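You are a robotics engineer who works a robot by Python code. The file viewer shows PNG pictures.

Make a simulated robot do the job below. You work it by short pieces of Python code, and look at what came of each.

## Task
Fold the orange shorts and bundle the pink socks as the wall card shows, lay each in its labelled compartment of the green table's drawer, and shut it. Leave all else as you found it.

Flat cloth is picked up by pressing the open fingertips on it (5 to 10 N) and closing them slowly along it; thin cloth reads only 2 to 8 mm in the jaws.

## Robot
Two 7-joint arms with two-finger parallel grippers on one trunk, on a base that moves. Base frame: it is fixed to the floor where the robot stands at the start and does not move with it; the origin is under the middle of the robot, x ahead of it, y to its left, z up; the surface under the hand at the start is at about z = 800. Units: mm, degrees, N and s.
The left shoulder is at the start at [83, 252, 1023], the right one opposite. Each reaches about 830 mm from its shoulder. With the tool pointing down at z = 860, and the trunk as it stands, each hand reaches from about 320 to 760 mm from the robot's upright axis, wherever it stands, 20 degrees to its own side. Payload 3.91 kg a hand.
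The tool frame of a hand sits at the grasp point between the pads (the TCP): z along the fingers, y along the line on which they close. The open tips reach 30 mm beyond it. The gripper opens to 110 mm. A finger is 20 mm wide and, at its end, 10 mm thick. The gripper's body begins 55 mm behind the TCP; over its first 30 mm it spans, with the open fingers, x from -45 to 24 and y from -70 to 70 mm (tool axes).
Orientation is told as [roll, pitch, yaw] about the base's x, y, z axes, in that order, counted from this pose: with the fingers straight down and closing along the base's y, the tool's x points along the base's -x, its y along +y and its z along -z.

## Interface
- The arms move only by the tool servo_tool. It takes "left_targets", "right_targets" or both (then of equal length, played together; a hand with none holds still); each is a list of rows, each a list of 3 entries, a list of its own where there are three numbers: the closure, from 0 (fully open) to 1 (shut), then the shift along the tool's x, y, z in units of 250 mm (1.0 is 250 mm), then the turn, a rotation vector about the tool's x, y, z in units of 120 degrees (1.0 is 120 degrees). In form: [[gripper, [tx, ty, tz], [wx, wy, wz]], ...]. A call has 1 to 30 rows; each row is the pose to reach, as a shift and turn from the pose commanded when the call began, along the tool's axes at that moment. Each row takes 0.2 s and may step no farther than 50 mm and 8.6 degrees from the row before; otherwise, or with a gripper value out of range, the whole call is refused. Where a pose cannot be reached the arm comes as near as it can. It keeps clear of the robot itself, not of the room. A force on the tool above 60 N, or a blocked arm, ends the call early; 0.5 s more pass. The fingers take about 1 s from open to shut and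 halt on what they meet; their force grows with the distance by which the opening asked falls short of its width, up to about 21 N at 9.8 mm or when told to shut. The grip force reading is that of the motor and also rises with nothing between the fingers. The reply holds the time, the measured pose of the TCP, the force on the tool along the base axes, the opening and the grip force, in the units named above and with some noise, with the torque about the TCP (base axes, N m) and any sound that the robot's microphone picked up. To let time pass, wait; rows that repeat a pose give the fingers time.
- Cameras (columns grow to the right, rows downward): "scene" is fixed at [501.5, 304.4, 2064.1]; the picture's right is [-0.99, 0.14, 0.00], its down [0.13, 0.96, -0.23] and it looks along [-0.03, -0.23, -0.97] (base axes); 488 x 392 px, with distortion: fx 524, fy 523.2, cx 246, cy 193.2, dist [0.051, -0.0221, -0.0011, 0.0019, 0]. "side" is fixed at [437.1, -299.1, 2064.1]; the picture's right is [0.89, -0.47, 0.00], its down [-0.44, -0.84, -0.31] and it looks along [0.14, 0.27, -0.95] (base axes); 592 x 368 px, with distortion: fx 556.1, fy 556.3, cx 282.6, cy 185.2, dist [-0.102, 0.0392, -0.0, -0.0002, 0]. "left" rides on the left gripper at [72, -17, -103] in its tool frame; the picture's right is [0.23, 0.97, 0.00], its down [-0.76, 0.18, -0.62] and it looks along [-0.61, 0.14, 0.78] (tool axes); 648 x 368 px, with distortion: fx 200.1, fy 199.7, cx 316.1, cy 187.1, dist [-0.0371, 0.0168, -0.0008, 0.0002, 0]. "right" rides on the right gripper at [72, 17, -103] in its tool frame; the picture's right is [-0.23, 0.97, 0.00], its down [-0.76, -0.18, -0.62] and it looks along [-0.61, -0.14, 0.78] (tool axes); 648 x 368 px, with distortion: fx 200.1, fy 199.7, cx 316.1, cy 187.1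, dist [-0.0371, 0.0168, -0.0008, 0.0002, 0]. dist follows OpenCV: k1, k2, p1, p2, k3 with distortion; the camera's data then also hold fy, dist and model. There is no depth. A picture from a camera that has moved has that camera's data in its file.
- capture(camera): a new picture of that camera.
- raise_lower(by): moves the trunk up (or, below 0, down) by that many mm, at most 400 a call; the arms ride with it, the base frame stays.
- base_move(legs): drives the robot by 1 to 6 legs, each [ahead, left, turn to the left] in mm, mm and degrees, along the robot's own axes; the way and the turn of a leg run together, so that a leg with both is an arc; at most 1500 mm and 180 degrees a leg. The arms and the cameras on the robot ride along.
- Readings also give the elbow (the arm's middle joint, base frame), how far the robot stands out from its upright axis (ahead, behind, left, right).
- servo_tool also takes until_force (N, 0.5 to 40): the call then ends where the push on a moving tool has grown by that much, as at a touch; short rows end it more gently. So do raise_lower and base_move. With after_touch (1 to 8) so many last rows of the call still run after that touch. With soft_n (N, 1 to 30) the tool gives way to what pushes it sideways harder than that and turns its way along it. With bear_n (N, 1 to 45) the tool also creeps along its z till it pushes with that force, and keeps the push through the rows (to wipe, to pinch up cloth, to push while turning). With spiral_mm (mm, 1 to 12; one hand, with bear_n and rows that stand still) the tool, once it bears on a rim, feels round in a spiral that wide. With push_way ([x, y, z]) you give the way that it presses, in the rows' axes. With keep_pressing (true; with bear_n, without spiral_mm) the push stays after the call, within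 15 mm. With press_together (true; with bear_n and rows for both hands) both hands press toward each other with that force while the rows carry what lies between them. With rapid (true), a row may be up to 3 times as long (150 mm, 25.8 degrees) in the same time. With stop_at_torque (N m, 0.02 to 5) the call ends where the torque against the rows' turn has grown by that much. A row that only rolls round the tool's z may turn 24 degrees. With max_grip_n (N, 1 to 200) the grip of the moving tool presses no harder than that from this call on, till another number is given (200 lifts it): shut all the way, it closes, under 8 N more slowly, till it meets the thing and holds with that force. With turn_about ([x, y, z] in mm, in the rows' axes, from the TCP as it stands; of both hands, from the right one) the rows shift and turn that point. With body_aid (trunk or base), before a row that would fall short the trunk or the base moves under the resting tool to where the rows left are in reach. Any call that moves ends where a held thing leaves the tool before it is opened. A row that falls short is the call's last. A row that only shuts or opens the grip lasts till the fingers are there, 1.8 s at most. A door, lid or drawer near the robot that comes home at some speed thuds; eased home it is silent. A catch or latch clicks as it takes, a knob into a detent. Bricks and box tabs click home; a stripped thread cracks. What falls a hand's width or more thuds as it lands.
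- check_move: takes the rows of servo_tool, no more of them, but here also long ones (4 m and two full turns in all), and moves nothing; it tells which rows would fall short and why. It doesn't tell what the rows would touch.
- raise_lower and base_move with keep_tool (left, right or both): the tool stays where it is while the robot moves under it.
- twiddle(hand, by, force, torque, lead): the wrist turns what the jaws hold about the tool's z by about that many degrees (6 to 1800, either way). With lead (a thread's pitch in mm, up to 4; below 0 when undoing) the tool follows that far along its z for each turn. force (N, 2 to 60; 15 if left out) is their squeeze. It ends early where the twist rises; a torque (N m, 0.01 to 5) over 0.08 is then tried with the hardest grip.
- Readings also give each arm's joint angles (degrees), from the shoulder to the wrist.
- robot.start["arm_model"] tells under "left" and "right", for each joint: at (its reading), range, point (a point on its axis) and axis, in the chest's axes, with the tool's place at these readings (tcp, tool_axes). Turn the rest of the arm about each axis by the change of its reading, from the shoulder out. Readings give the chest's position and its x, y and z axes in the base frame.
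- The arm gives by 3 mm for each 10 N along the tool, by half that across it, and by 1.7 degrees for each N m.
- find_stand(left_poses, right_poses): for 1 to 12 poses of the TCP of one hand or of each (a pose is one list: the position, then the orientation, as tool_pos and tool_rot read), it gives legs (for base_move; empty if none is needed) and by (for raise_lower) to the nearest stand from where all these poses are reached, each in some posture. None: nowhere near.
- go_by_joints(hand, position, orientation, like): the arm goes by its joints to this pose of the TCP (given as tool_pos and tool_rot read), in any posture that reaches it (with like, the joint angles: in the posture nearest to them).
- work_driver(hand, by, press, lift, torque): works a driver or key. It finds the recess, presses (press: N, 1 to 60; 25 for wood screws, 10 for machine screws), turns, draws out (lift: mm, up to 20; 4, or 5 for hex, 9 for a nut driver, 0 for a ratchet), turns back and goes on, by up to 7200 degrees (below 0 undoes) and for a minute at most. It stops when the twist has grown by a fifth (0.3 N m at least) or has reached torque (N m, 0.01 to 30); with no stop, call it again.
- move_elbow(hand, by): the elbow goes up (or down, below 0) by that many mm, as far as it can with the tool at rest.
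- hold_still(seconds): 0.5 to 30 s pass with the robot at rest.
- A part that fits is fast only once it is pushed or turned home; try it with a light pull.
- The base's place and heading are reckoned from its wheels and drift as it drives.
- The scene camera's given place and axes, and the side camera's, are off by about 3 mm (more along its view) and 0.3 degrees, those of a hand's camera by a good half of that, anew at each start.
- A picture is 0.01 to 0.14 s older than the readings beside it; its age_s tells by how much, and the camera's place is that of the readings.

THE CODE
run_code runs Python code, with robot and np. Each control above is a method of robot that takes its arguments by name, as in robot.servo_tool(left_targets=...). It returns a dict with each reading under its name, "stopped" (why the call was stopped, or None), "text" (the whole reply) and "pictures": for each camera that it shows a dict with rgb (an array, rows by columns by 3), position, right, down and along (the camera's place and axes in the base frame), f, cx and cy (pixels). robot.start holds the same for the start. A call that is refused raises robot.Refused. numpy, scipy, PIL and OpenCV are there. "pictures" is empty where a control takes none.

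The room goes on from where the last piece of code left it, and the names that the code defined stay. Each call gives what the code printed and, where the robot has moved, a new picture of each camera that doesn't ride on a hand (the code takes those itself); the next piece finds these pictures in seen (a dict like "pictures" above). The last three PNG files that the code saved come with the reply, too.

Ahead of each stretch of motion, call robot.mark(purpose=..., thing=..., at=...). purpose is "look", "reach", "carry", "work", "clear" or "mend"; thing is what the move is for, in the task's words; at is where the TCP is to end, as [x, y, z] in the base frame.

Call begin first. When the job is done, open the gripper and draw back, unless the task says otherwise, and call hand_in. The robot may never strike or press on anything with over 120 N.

Request:
begin()

```text
The code runs in /workdir/runs/start0.
time_s: 0.0
left_tool_pos: [485.9, 303.5, 937.3]
left_tool_rot: [0.0, -0.1, -0.1]
left_contact_force: [0.0, 0.0, 0.0]
left_moment: [0.0, 0.0, 0.0]
left_gripper_width: 110.0
left_grip_force: 0.2
left_joint angles: [142.2, 58.9, -93.9, 109.5, 102.3, -97.5, 51.0]
left_elbow: [271.8, 522.0, 1081.0]
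right_tool_pos: [493.8, -46.0, 939.6]
right_tool_rot: [-0.1, 0.0, 0.3]
right_contact_force: [0.0, 0.0, 0.0]
right_moment: [0.0, 0.0, 0.0]
right_gripper_width: 110.0
right_grip_force: 0.0
right_joint angles: [135.2, 19.8, -85.1, 96.4, -79.0, 97.4, -102.5]
right_elbow: [400.9, -335.9, 1085.0]
trunk travel left (down, up): [-283.0, 231.0]
robot x, y, heading: [1.9, 3.1, -0.2]
stands out: [540.0, 320.0, 590.0, 400.0]
chest position: [66.9, 0.1, 1034.2]
chest axes: [[0.8241, 0.0, -0.5664], [0.0, 1.0, 0.0], [0.5664, 0.0, 0.8241]]
at 0 s; pictures: scene, side
```

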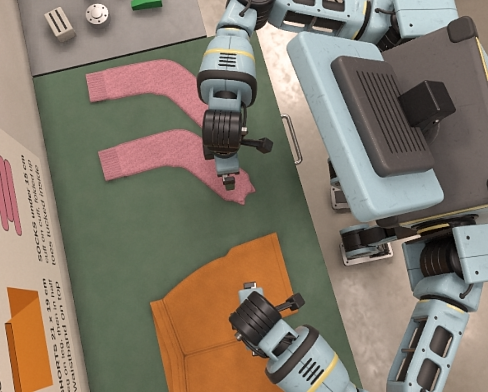

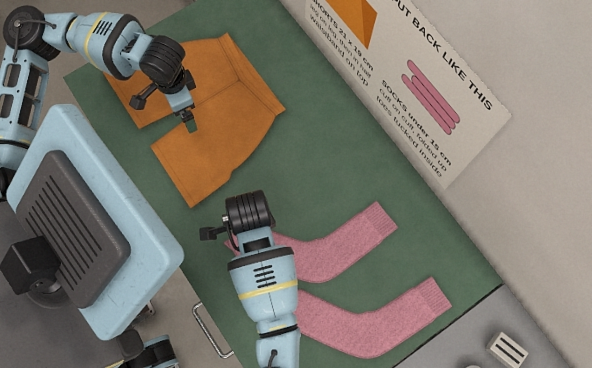

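```python
import numpy as np, cv2, pickle
from PIL import Image
print(robot.start.keys())
print(robot.start['arm_model'])
P={}
for c in ['scene','side','left','right']:
    r=robot.capture(camera=c)
    P[c]=r['pictures'][c]
    print(c,{k:v for k,v in P[c].items() if k!='rgb'})
def save(im,name,s=2):
    im=Image.fromarray(np.ascontiguousarray(im).astype(np.uint8))
    im=im.resize((int(im.width*s),int(im.height*s)),Image.LANCZOS); im.save(name)
save(P['scene']['rgb'],'scene.png',3)
save(P['side']['rgb'],'side.png',3)
save(np.vstack([P['left']['rgb'],P['right']['rgb']]),'hands.png',2)
```

```text
dict_keys(['stopped', 'text', 'time_s', 'left_tool_pos', 'left_tool_rot', 'left_contact_force', 'left_moment', 'left_gripper_width', 'left_grip_force', 'left_joint angles', 'left_elbow', 'right_tool_pos', 'right_tool_rot', 'right_contact_force', 'right_moment', 'right_gripper_width', 'right_grip_force', 'right_joint angles', 'right_elbow', 'trunk travel left (down, up)', 'robot x, y, heading', 'stands out', 'chest position', 'chest axes', 'pictures', 'arm_model'])
{'left': {'at': [142.16, 58.9, -93.91, 109.52, 102.28, -97.49, 50.99], 'range': [[-66.0, 170.0], [-23.0, 147.0], [-147.0, 147.0], [2.0, 144.0], [-164.0, 164.0], [-115.0, 115.0], [-172.0, 172.0]], 'point': [[20.0, 182.0, 0.0], [20.0, 252.0, 0.0], [51.6, 337.5, 40.7], [142.8, 521.5, 154.7], [200.7, 464.7, 217.8], [292.4, 303.5, 314.0], [323.6, 303.5, 268.7]], 'axis': [[0.0, -1.0, 0.0], [-0.7897, 0.0, 0.6135], [-0.3169, -0.8563, -0.4079], [0.7521, 0.0352, -0.6582], [-0.4388, 0.7718, -0.4602], [-0.6405, -0.6279, -0.4422], [-0.5676, -0.0008, 0.8233]], 'slides': [False, False, False, False, False, False, False], 'tcp': [400.2, 303.6, 157.5], 'tool_axes': [[-0.8233, 0.002, -0.5676], [0.0012, 1.0, 0.0018], [0.5676, 0.0008, -0.8233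]]}, 'right': {'at': [135.16, 19.76, -85.07, 96.37, -78.98, 97.4, -102.54], 'range': [[-66.0, 170.0], [-23.0, 147.0], [-147.0, 147.0], [2.0, 144.0], [-164.0, 164.0], [-115.0, 115.0], [-172.0, 172.0]], 'point': [[20.0, -182.0, 0.0], [20.0, -252.0, 0.0], [86.2, -285.8, 66.6], [246.1, -336.4, 231.1], [276.5, -248.1, 274.0], [297.8, -45.6, 320.7], [328.9, -45.7, 275.3]], 'axis': [[0.0, -1.0, 0.0], [0.7091, 0.0, -0.7051], [0.6635, -0.3381, 0.6674], [-0.727, -0.0808, 0.6819], [0.1019, 0.9694, 0.2235], [-0.8055, 0.2123, -0.5533], [0.5658, -0.0022, -0.8245]], 'slides': [False, False, False, False, False, False, False], 'tcp': [405.3, -46.0, 164.0], 'tool_axes': [[-0.8245, -0.0049, -0.5658], [-0.0028, 1.0, -0.0046], [0.5658, -0.0022, -0.8245]]}}
scene {'position': array([ 501.5,  304.4, 2064.1]), 'right': array([-0.9905,  0.1376,  0.    ]), 'down': array([ 0.1338,  0.9631, -0.2335]), 'along': array([-0.0321, -0.2313, -0.9724]), 'f': 524.0, 'cx': 246.0, 'cy': 193.2, 'fy': 523.2, 'dist': array([ 0.051 , -0.0221, -0.0011,  0.0019,  0.    ]), 'model': 'radial', 'age_s': 0.124}
side {'position': array([ 437.1, -299.1, 2064.1]), 'right': array([ 0.885 , -0.4655,  0.    ]), 'down': array([-0.4431, -0.8424, -0.3067]), 'along': array([ 0.1428,  0.2714, -0.9518]), 'f': 556.1, 'cx': 282.6, 'cy': 185.2, 'fy': 556.3, 'dist': array([-0.102 ,  0.0392, -0.    , -0.0002,  0.    ]), 'model': 'radial', 'age_s': 0.093}
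left {'position': array([ 413.2,  286.1, 1038.8]), 'right': array([-2.266e-01,  9.740e-01,  2.000e-04]), 'down': array([0.7604, 0.1768, 0.6249]), 'along': array([ 0.6087,  0.1418, -0.7806]), 'f': 200.1, 'cx': 316.1, 'cy': 187.1, 'fy': 199.7, 'dist': array([-0.0371,  0.0168, -0.0008,  0.0002,  0.    ]), 'model': 'radial', 'age_s': 0.121}
right {'position': array([ 421.4,  -29.1, 1042.8]), 'right': array([ 0.2211,  0.9753, -0.0021]), 'down': array([ 0.7628, -0.1716,  0.6233]), 'along': array([ 0.6075, -0.1394, -0.7819]), 'f': 200.1, 'cx': 316.1, 'cy': 187.1, 'fy': 199.7, 'dist': array([-0.0371,  0.0168, -0.0008,  0.0002,  0.    ]), 'model': 'radial', 'age_s': 0.12}
at 0 s; pictures: scene.png, side.png, hands.png
```

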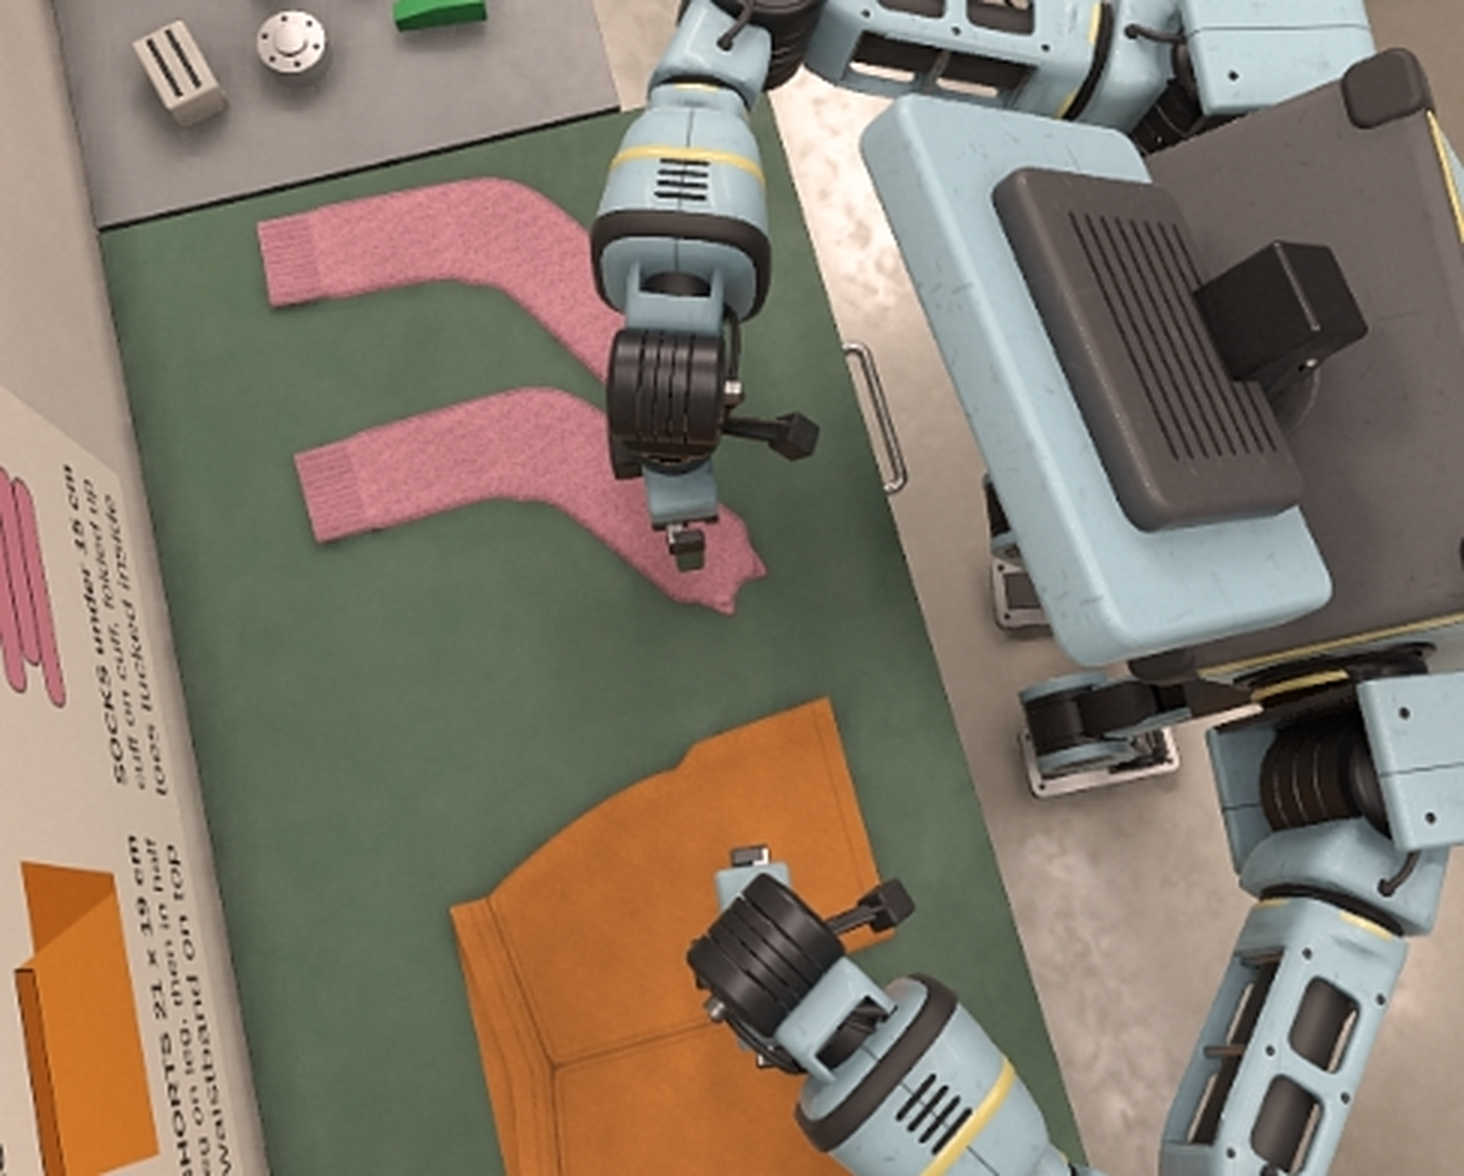

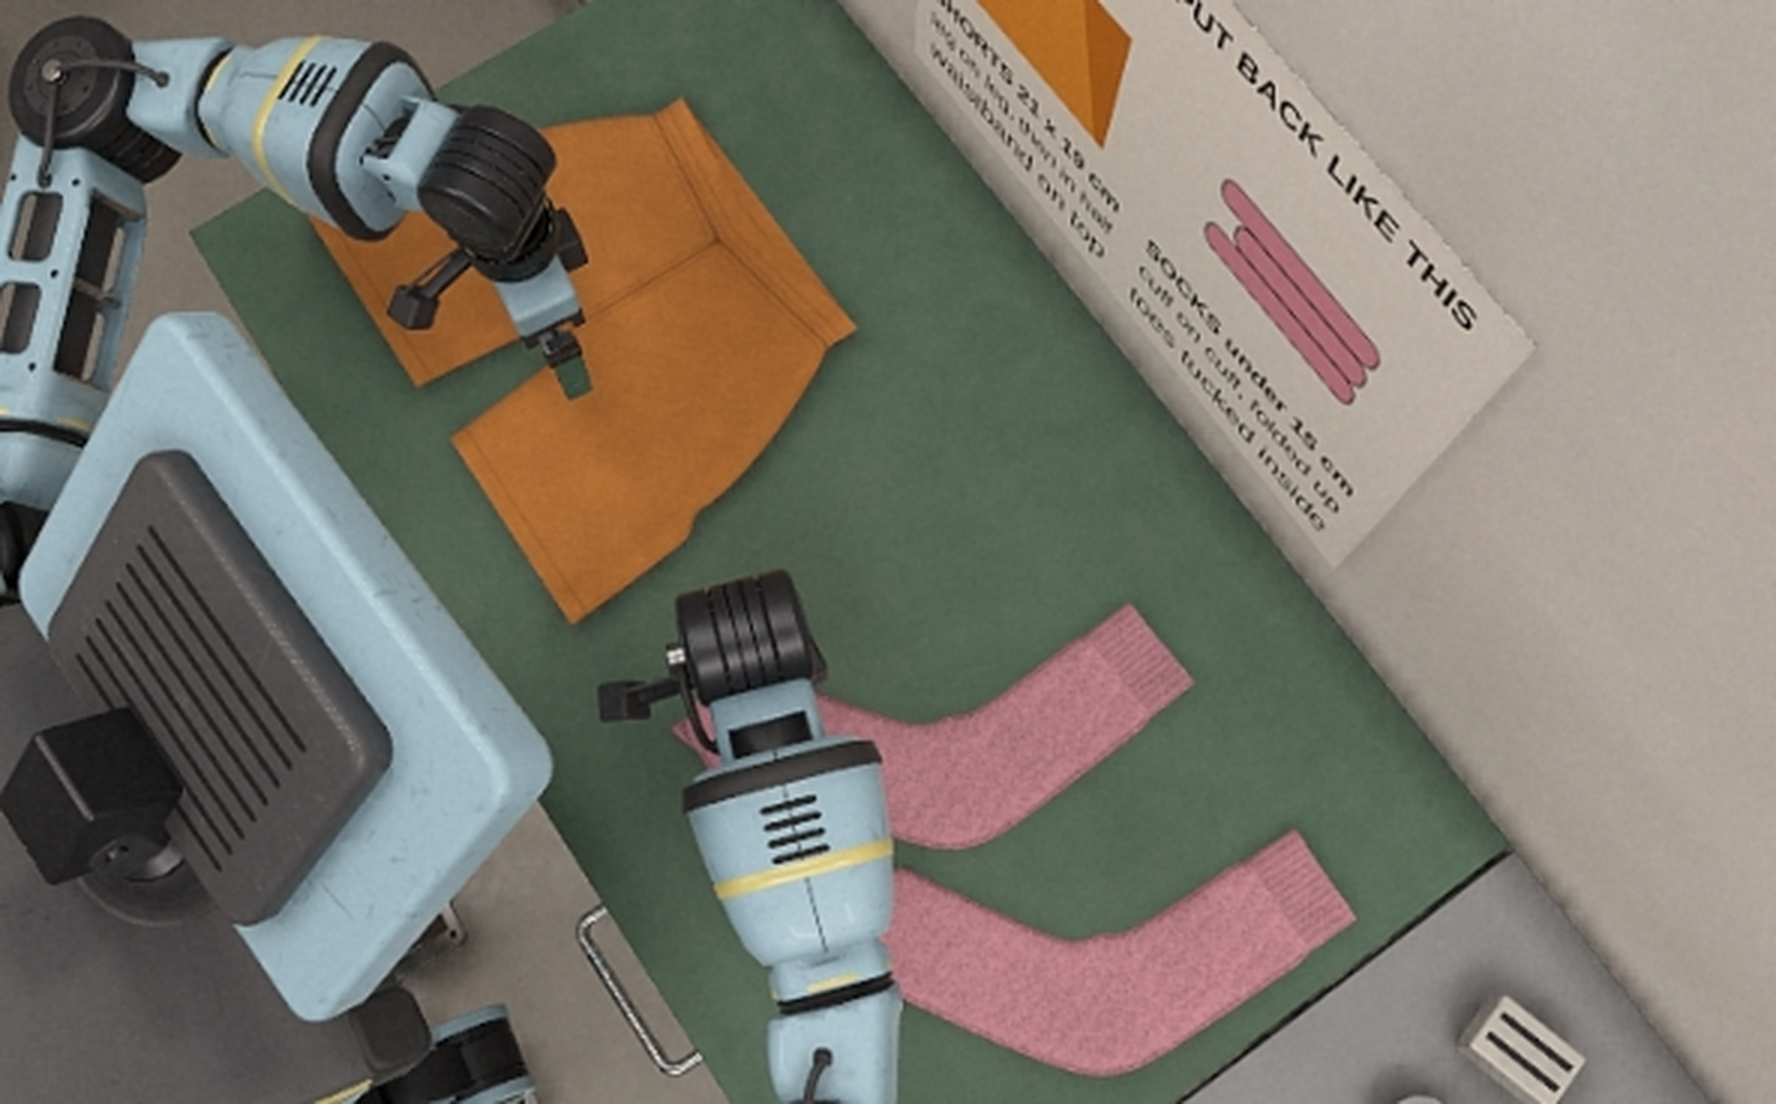

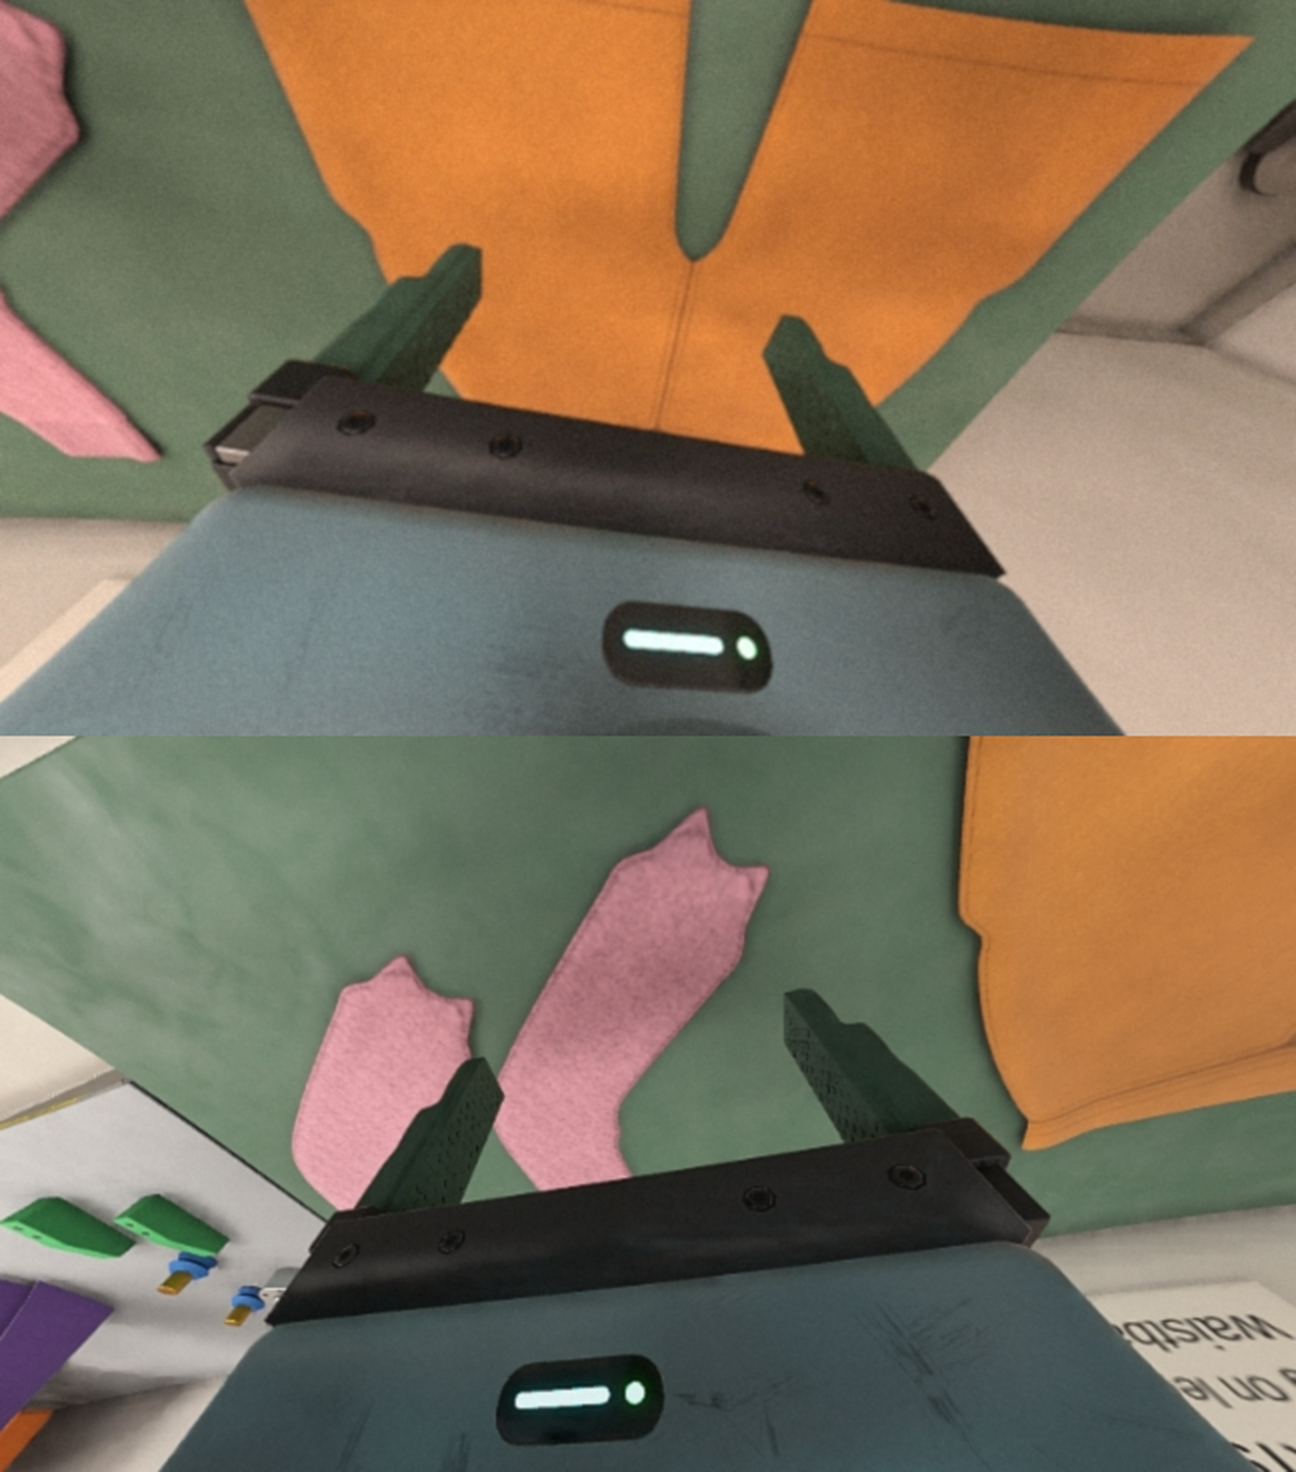

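```python
def Kd(p):
    return np.array([[p['f'],0,p['cx']],[0,p.get('fy',p['f']),p['cy']],[0,0,1.]]), np.array(p['dist'],float)
def Rm(p):
    R=np.array([p['right'],p['down'],p['along']],float)
    u,s,vt=np.linalg.svd(R); return u@vt
def proj(p,X):
    X=np.asarray(X,float); sh=X.shape[:-1]
    Y=(X.reshape(-1,3)-p['position'])@Rm(p).T
    z=Y[:,2]; x=Y[:,0]/z; y=Y[:,1]/z
    k1,k2,p1,p2,k3=p['dist']; r2=x*x+y*y
    f=1+k1*r2+k2*r2**2+k3*r2**3
    xd=x*f+2*p1*x*y+p2*(r2+2*x*x); yd=y*f+p1*(r2+2*y*y)+2*p2*x*y
    uv=np.stack([p['f']*xd+p['cx'],p['fy']*yd+p['cy']],1)
    lim=4.5 if p['f']<300 else 0.8
    uv[(z<=0)|(r2>lim)]=-1000
    return uv.reshape(*sh,2)
def ray(p,uv):
    K,d=Kd(p)
    n=cv2.undistortPointsIter(np.array(uv,float).reshape(-1,1,2),K,d,None,None,(3,50,1e-8)).reshape(-1,2)
    D=np.c_[n,np.ones(len(n))]@Rm(p)
    return D/np.linalg.norm(D,axis=1,keepdims=True)
def onz(p,uv,z=800):
    D=ray(p,uv); t=(z-p['position'][2])/D[:,2]
    return p['position']+D*t[:,None]
def tri(ps,uvs):
    A=np.zeros((3,3));b=np.zeros(3)
    for p,uv in zip(ps,uvs):
        d=ray(p,uv)[0]; M=np.eye(3)-np.outer(d,d); A+=M; b+=M@p['position']
    X=np.linalg.solve(A,b)
    return X,[np.round(proj(p,X)-np.array(uv),1) for p,uv in zip(ps,uvs)]
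def top(p,z=800,xr=(150,1000),yr=(-500,700),s=1.2,grid=True,step=50):
    # image: up=+x, left=+y
    W=int((yr[1]-yr[0])*s);H=int((xr[1]-xr[0])*s)
    Y,X=np.meshgrid(yr[1]-np.arange(W)/s,xr[1]-np.arange(H)/s)
    uv=proj(p,np.stack([X,Y,np.full_like(X,z)],-1)).astype(np.float32)
    im=cv2.remap(np.ascontiguousarray(p['rgb']),uv[...,0],uv[...,1],cv2.INTER_CUBIC)
    if grid:
        o=im.copy()
        for x in range(int(np.ceil(xr[0]/step)*step),xr[1]+1,step):
            v=int((xr[1]-x)*s); cv2.line(o,(0,v),(W,v),(255,255,255),1)
        for y in range(int(np.ceil(yr[0]/step)*step),yr[1]+1,step):
            u=int((yr[1]-y)*s); cv2.line(o,(u,0),(u,H),(255,255,255),1)
        im=cv2.addWeighted(o,0.3,im,0.7,0)
        for x in range(int(np.ceil(xr[0]/step)*step),xr[1]+1,step):
            cv2.putText(im,str(x),(2,int((xr[1]-x)*s)-2),0,0.42,(255,255,0),1,cv2.LINE_AA)
        for y in range(int(np.ceil(yr[0]/step)*step),yr[1]+1,step):
            cv2.putText(im,str(y),(int((yr[1]-y)*s)+1,12),0,0.42,(255,255,0),1,cv2.LINE_AA)
    return im
save(top(P['scene']),'t_scene.png',1)
save(top(P['side']),'t_side.png',1)
def u3(x,y,s=3): return [(x+.5)/s-.5,(y+.5)/s-.5]
for n,a,b in [('waist R',(451,908),(857,327)),('hem R',(829,698),(573,624)),('cuff1a',(317,543),(1130,603)),('cuff1b',(294,455),(1194,683)),('cuff2a',(272,307),(1297,829)),('cuff2b',(258,223),(1357,917)),('tablecorner',(100,230),(1508,851)),('waist mid',(553,1066),(718,241)),
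 ('handle1',(905,486),(581,925)),('handle2',(864,345),(675,1074)),('cardcorner',(139,484),(1334,568))]:
    print(n,tri([P['scene'],P['side']],[u3(*a),u3(*b)]))
```

```text
waist R (array([722.7524377 , 234.90534276, 803.60512917]), [array([-1.2,  0. ]), array([-1.1,  0.5])])
hem R (array([404.98159959, 111.61660941, 806.30783815]), [array([-1.5,  0. ]), array([-1.5,  0.5])])
cuff1a (array([803.86225139, -76.3483848 , 800.52145366]), [array([-0.7, -0. ]), array([-0.6,  0.3])])
cuff1b (array([ 816.42774353, -155.73780964,  799.30219639]), [array([-0.3, -0. ]), array([-0.3,  0.1])])
cuff2a (array([ 825.71226842, -291.08816297,  800.80880994]), [array([-0.8, -0.1]), array([-0.8,  0.3])])
cuff2b (array([ 830.68806588, -369.34210558,  803.21882318]), [array([-0.5, -0.1]), array([-0.5,  0.2])])
tablecorner (array([ 966.29899556, -384.11465725,  795.46748762]), [array([0.3, 0. ]), array([ 0.3, -0.1])])
waist mid (array([656.94375155, 363.69317261, 799.01120369]), [array([-1.2,  0. ]), array([-1. ,  0.4])])
handle1 (array([300.76313818, -85.96545872, 703.82815952]), [array([-1.7,  0.1]), array([-1.8,  0.6])])
handle2 (array([ 316.54095638, -225.20058564,  703.56840734]), [array([-1.7,  0.1]), array([-1.9,  0.7])])
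cardcorner (array([ 938.13709126, -133.49103126,  844.86811225]), [array([-3.9, -0.4]), array([-3.5,  1.6])])
at 0 s; pictures: t_scene.png, t_side.png
```

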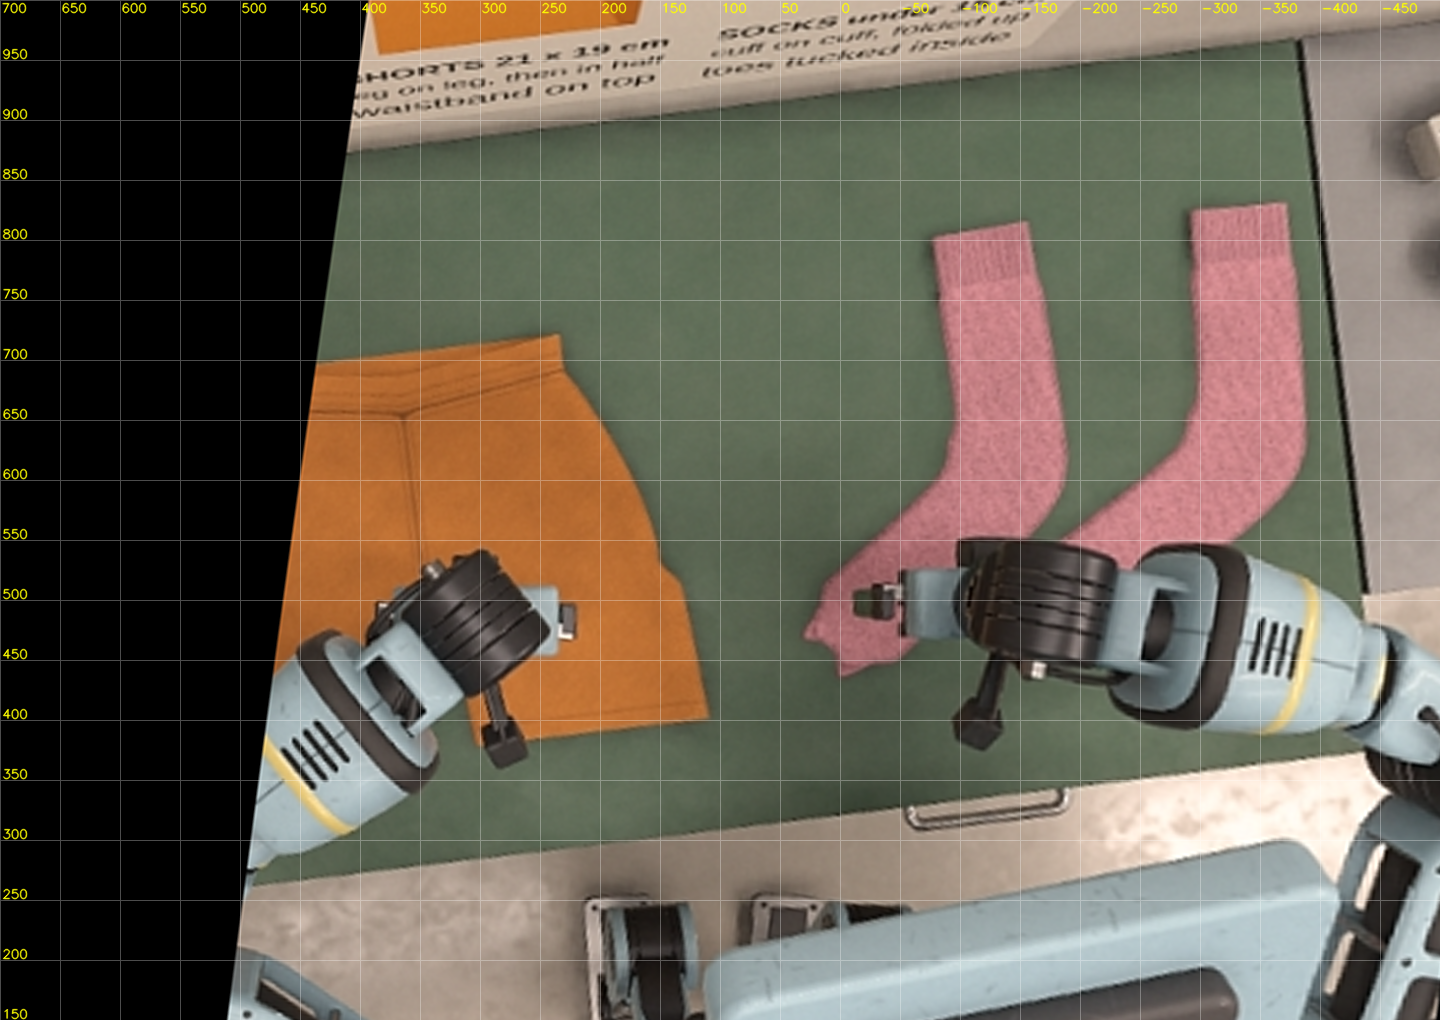

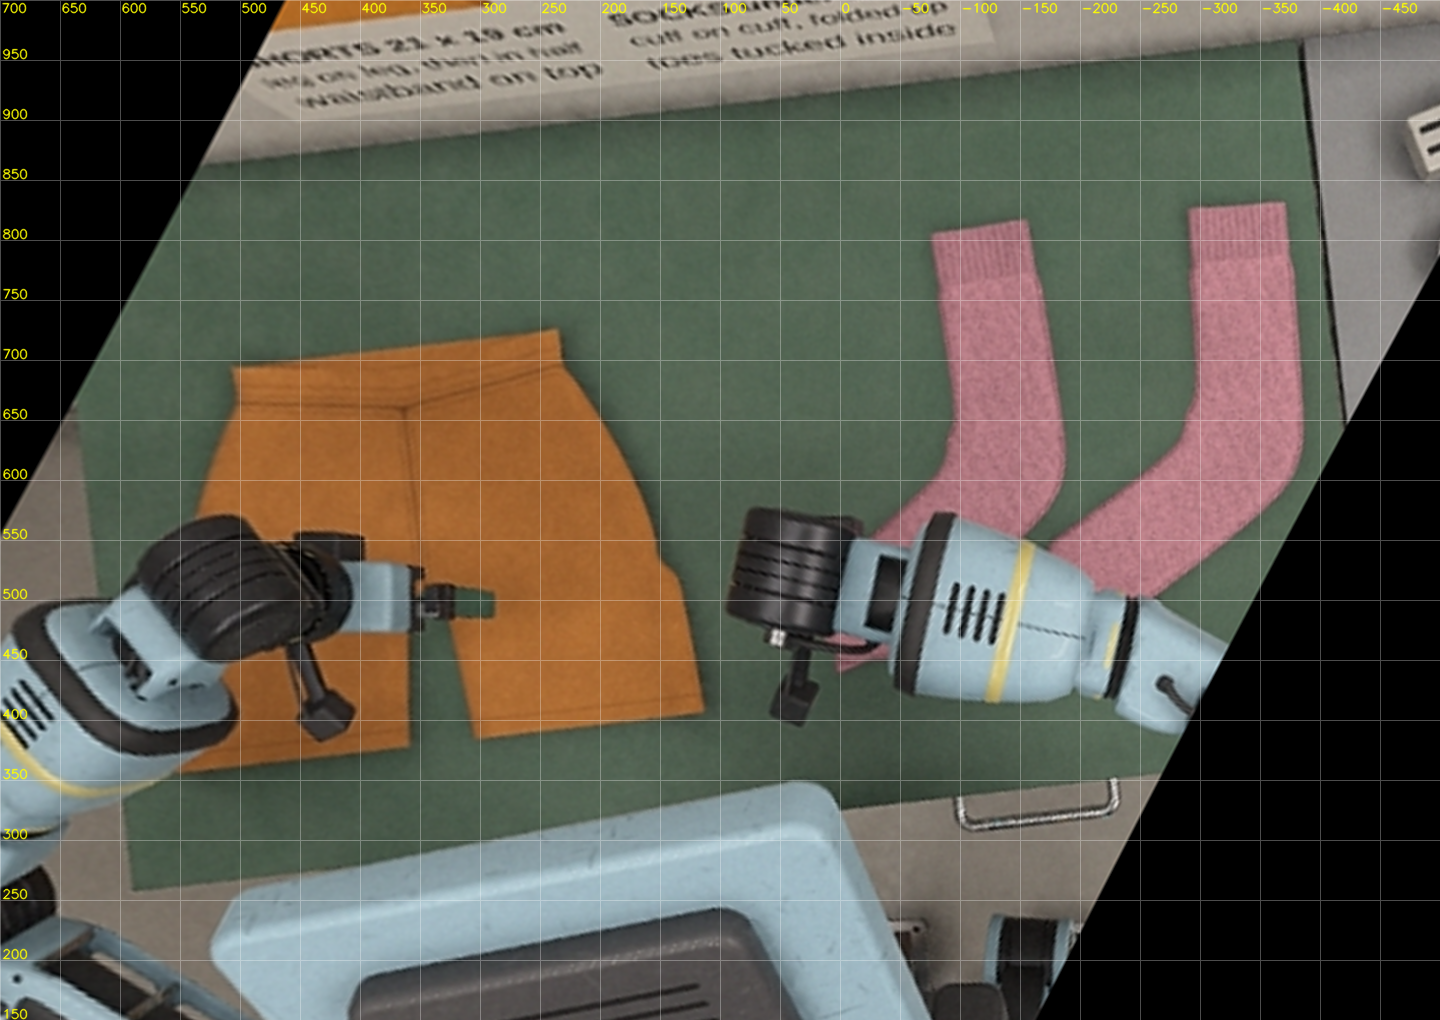

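```python
th=np.radians(6.3)
ea=np.array([np.cos(th),np.sin(th),0]); el=np.array([-np.sin(th),np.cos(th),0])
W0=np.array([966,-384,0.])-3*ea
def wall(p,s=2):
    L,Z=np.meshgrid(900-np.arange(int(720*s))/s,1300-np.arange(int(520*s))/s)
    X=W0+L[...,None]*el+Z[...,None]*np.array([0,0,1.])
    uv=proj(p,X).astype(np.float32)
    return cv2.remap(np.ascontiguousarray(p['rgb']),uv[...,0],uv[...,1],cv2.INTER_CUBIC)
def avgcap(c,n=6):
    ps=[robot.capture(camera=c)['pictures'][c] for i in range(n)]
    p=dict(ps[-1]); p['rgb']=np.mean([q['rgb'] for q in ps],0).round().astype(np.uint8); return p
A={c:avgcap(c) for c in ['scene','side','left','right']}
save(wall(A['scene']),'w1.png',1); save(wall(A['side']),'w2.png',1)
save(np.hstack([top(A['left'],xr=(250,750),yr=(50,650),s=1.2),top(A['right'],xr=(250,750),yr=(-400,200),s=1.2)]),'h.png',1)
```

```text
at 0 s; pictures: w1.png, w2.png, h.png
```

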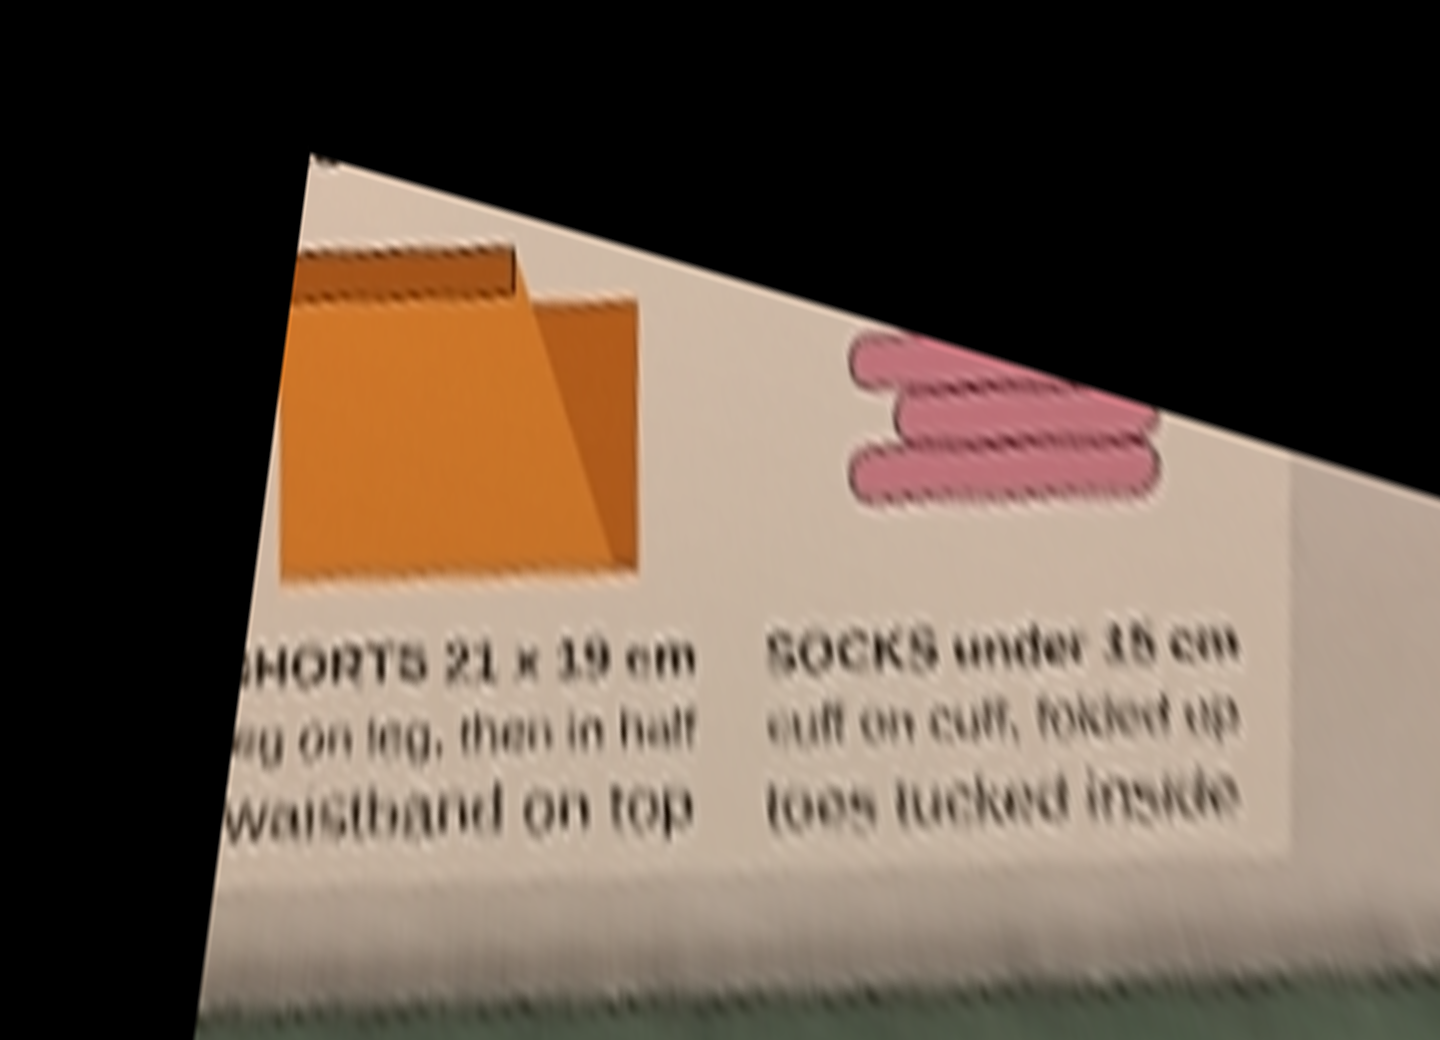

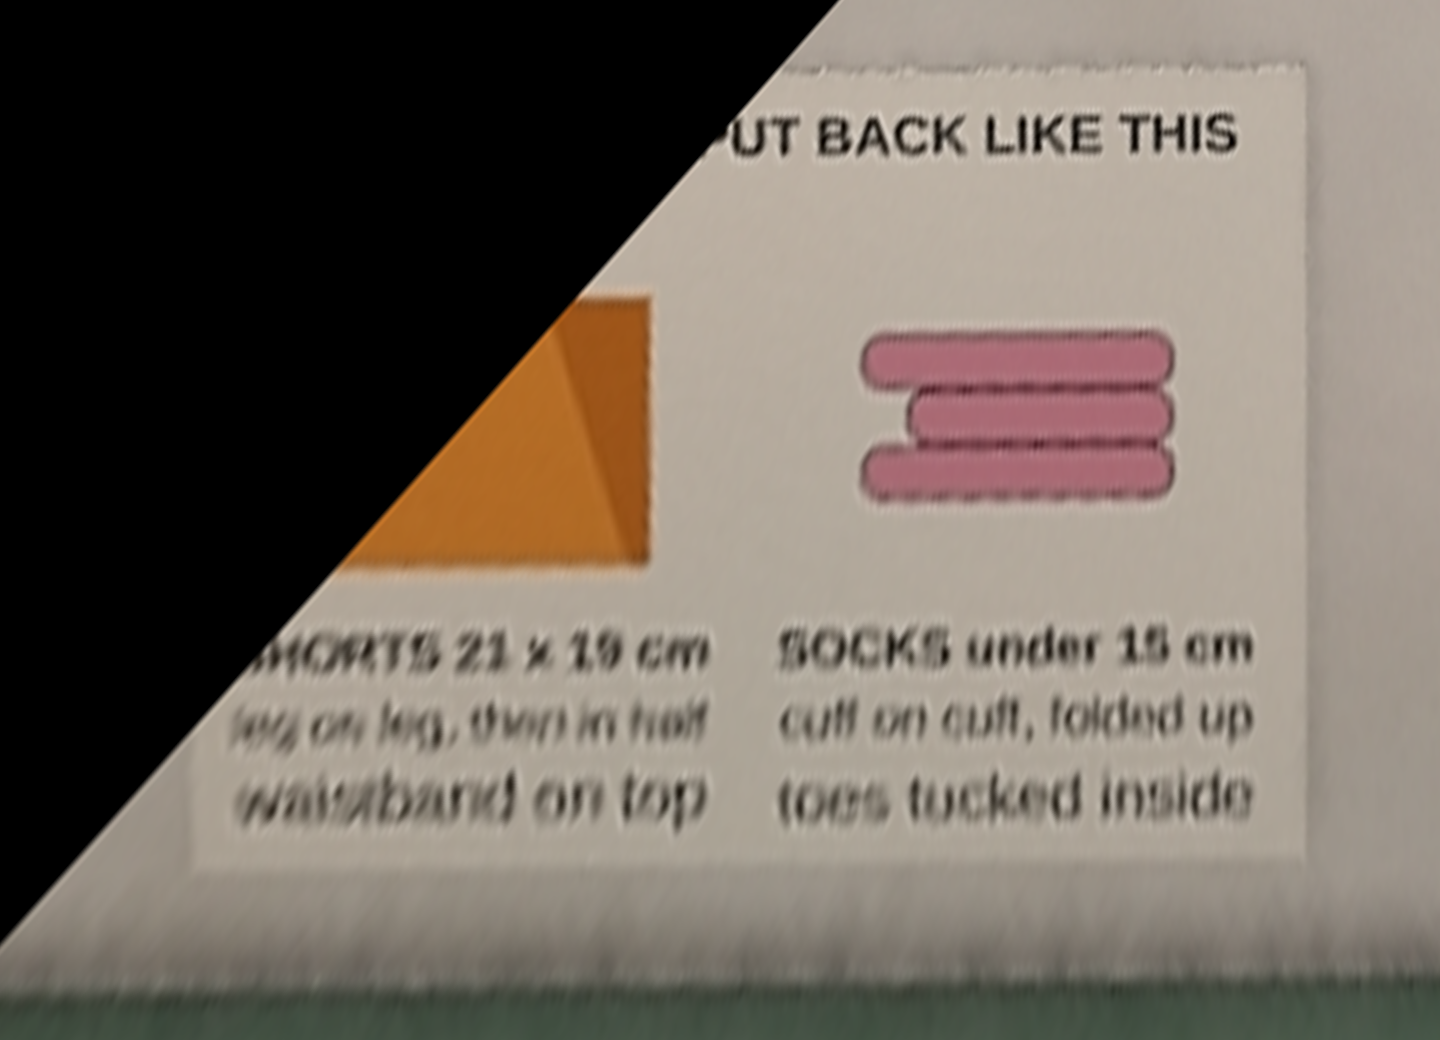

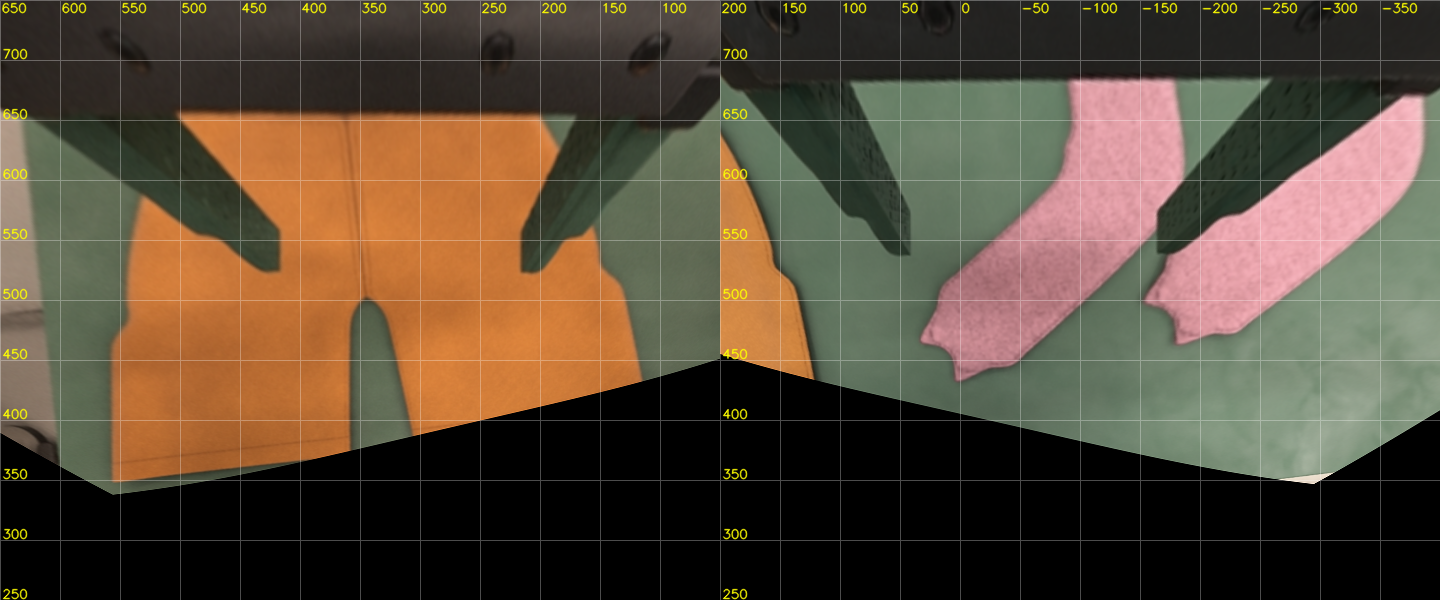

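```python
from scipy.spatial.transform import Rotation as Rot, Slerp
TH=6.4
def Rz(d): return Rot.from_euler('z',d,degrees=True).as_matrix()
RT=Rz(TH)
def T2B(p): return np.asarray(p,float)@RT.T
def B2T(p): return np.asarray(p,float)@RT
R0=np.diag([-1.,1,-1])
def rpy2R(r): return Rot.from_euler('xyz',r,degrees=True).as_matrix()@R0
def R2rpy(R): return Rot.from_matrix(R@R0).as_euler('xyz',degrees=True)
def topT(p,z=801,ar=(250,930),lr=(-520,600),s=1.3,grid=True,step=50,off=(0,0)):
    W=int((lr[1]-lr[0])*s);H=int((ar[1]-ar[0])*s)
    Y,X=np.meshgrid(lr[1]-np.arange(W)/s,ar[1]-np.arange(H)/s)
    uv=proj(p,T2B(np.stack([X+off[0],Y+off[1],np.full_like(X,z)],-1))).astype(np.float32)
    im=cv2.remap(np.ascontiguousarray(p['rgb']),uv[...,0],uv[...,1],cv2.INTER_CUBIC)
    if grid:
        o=im.copy()
        xs=range(int(np.ceil(ar[0]/step)*step),int(ar[1])+1,step); ys=range(int(np.ceil(lr[0]/step)*step),int(lr[1])+1,step)
        for x in xs: v=int(round((ar[1]-x)*s)); cv2.line(o,(0,v),(W,v),(255,255,255),1)
        for y in ys: u=int(round((lr[1]-y)*s)); cv2.line(o,(u,0),(u,H),(255,255,255),1)
        im=cv2.addWeighted(o,0.25,im,0.75,0)
        for x in xs: cv2.putText(im,str(x),(2,int((ar[1]-x)*s)-2),0,0.42,(255,255,0),1,cv2.LINE_AA)
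        for y in ys: cv2.putText(im,str(y),(int((lr[1]-y)*s)+1,12),0,0.42,(255,255,0),1,cv2.LINE_AA)
    return im
AM=robot.start['arm_model']
def fk(h,q):
    m=AM[h]; R=np.eye(3); t=np.zeros(3); pts=[];axs=[]
    for i in range(7):
        p=np.array(m['point'][i]); a=np.array(m['axis'][i]); a=a/np.linalg.norm(a)
        pts.append(R@p+t); axs.append(R@a)
        Ri=Rot.from_rotvec(a*np.radians(q[i]-m['at'][i])).as_matrix()
        t=R@(p-Ri@p)+t; R=R@Ri
    return R@np.array(m['tcp'])+t, R@np.array(m['tool_axes']).T, np.array(pts), np.array(axs)
S=robot.start
CH=np.array(S['chest axes']).T; CP=np.array(S['chest position'])
for h in ['left','right']:
    p,R,pts,ax=fk(h,AM[h]['at']); print(CH@p+CP, R2rpy(CH@R), CH@pts[3]+CP, CH@pts[5]+CP)
save(np.hstack([topT(A[c],ar=(380,780),lr=(30,560),s=1.8) for c in ['side','scene']]),'a.png',1)
save(topT(A['left'],ar=(380,780),lr=(30,560),s=1.8),'b.png',1)
# look at the robot's own legs
save(A['scene']['rgb'][130:300,290:420],'c.png',6)
print(onz(A['scene'],[u3(1032,795),u3(1180,770)],20),onz(A['scene'],[u3(1022,700)],400))
```

```text
[485.91282 303.7     937.32247] [ 0.04602583 -0.08257899 -0.11486807] [ 272.20356  521.6     1080.80635] [ 485.71644  303.6     1127.35204]
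[493.79733 -45.9     939.79048] [-0.12609311  0.04162295  0.28107946] [ 400.60605 -336.3     1085.25847] [ 493.96146  -45.5     1129.81495]
[[ 98.77766342 152.70951323  20.        ]
 [-95.6759741  146.63425094  20.        ]] [[165.74134889  80.09168876 400.        ]]
at 0 s; pictures: a.png, b.png, c.png
```

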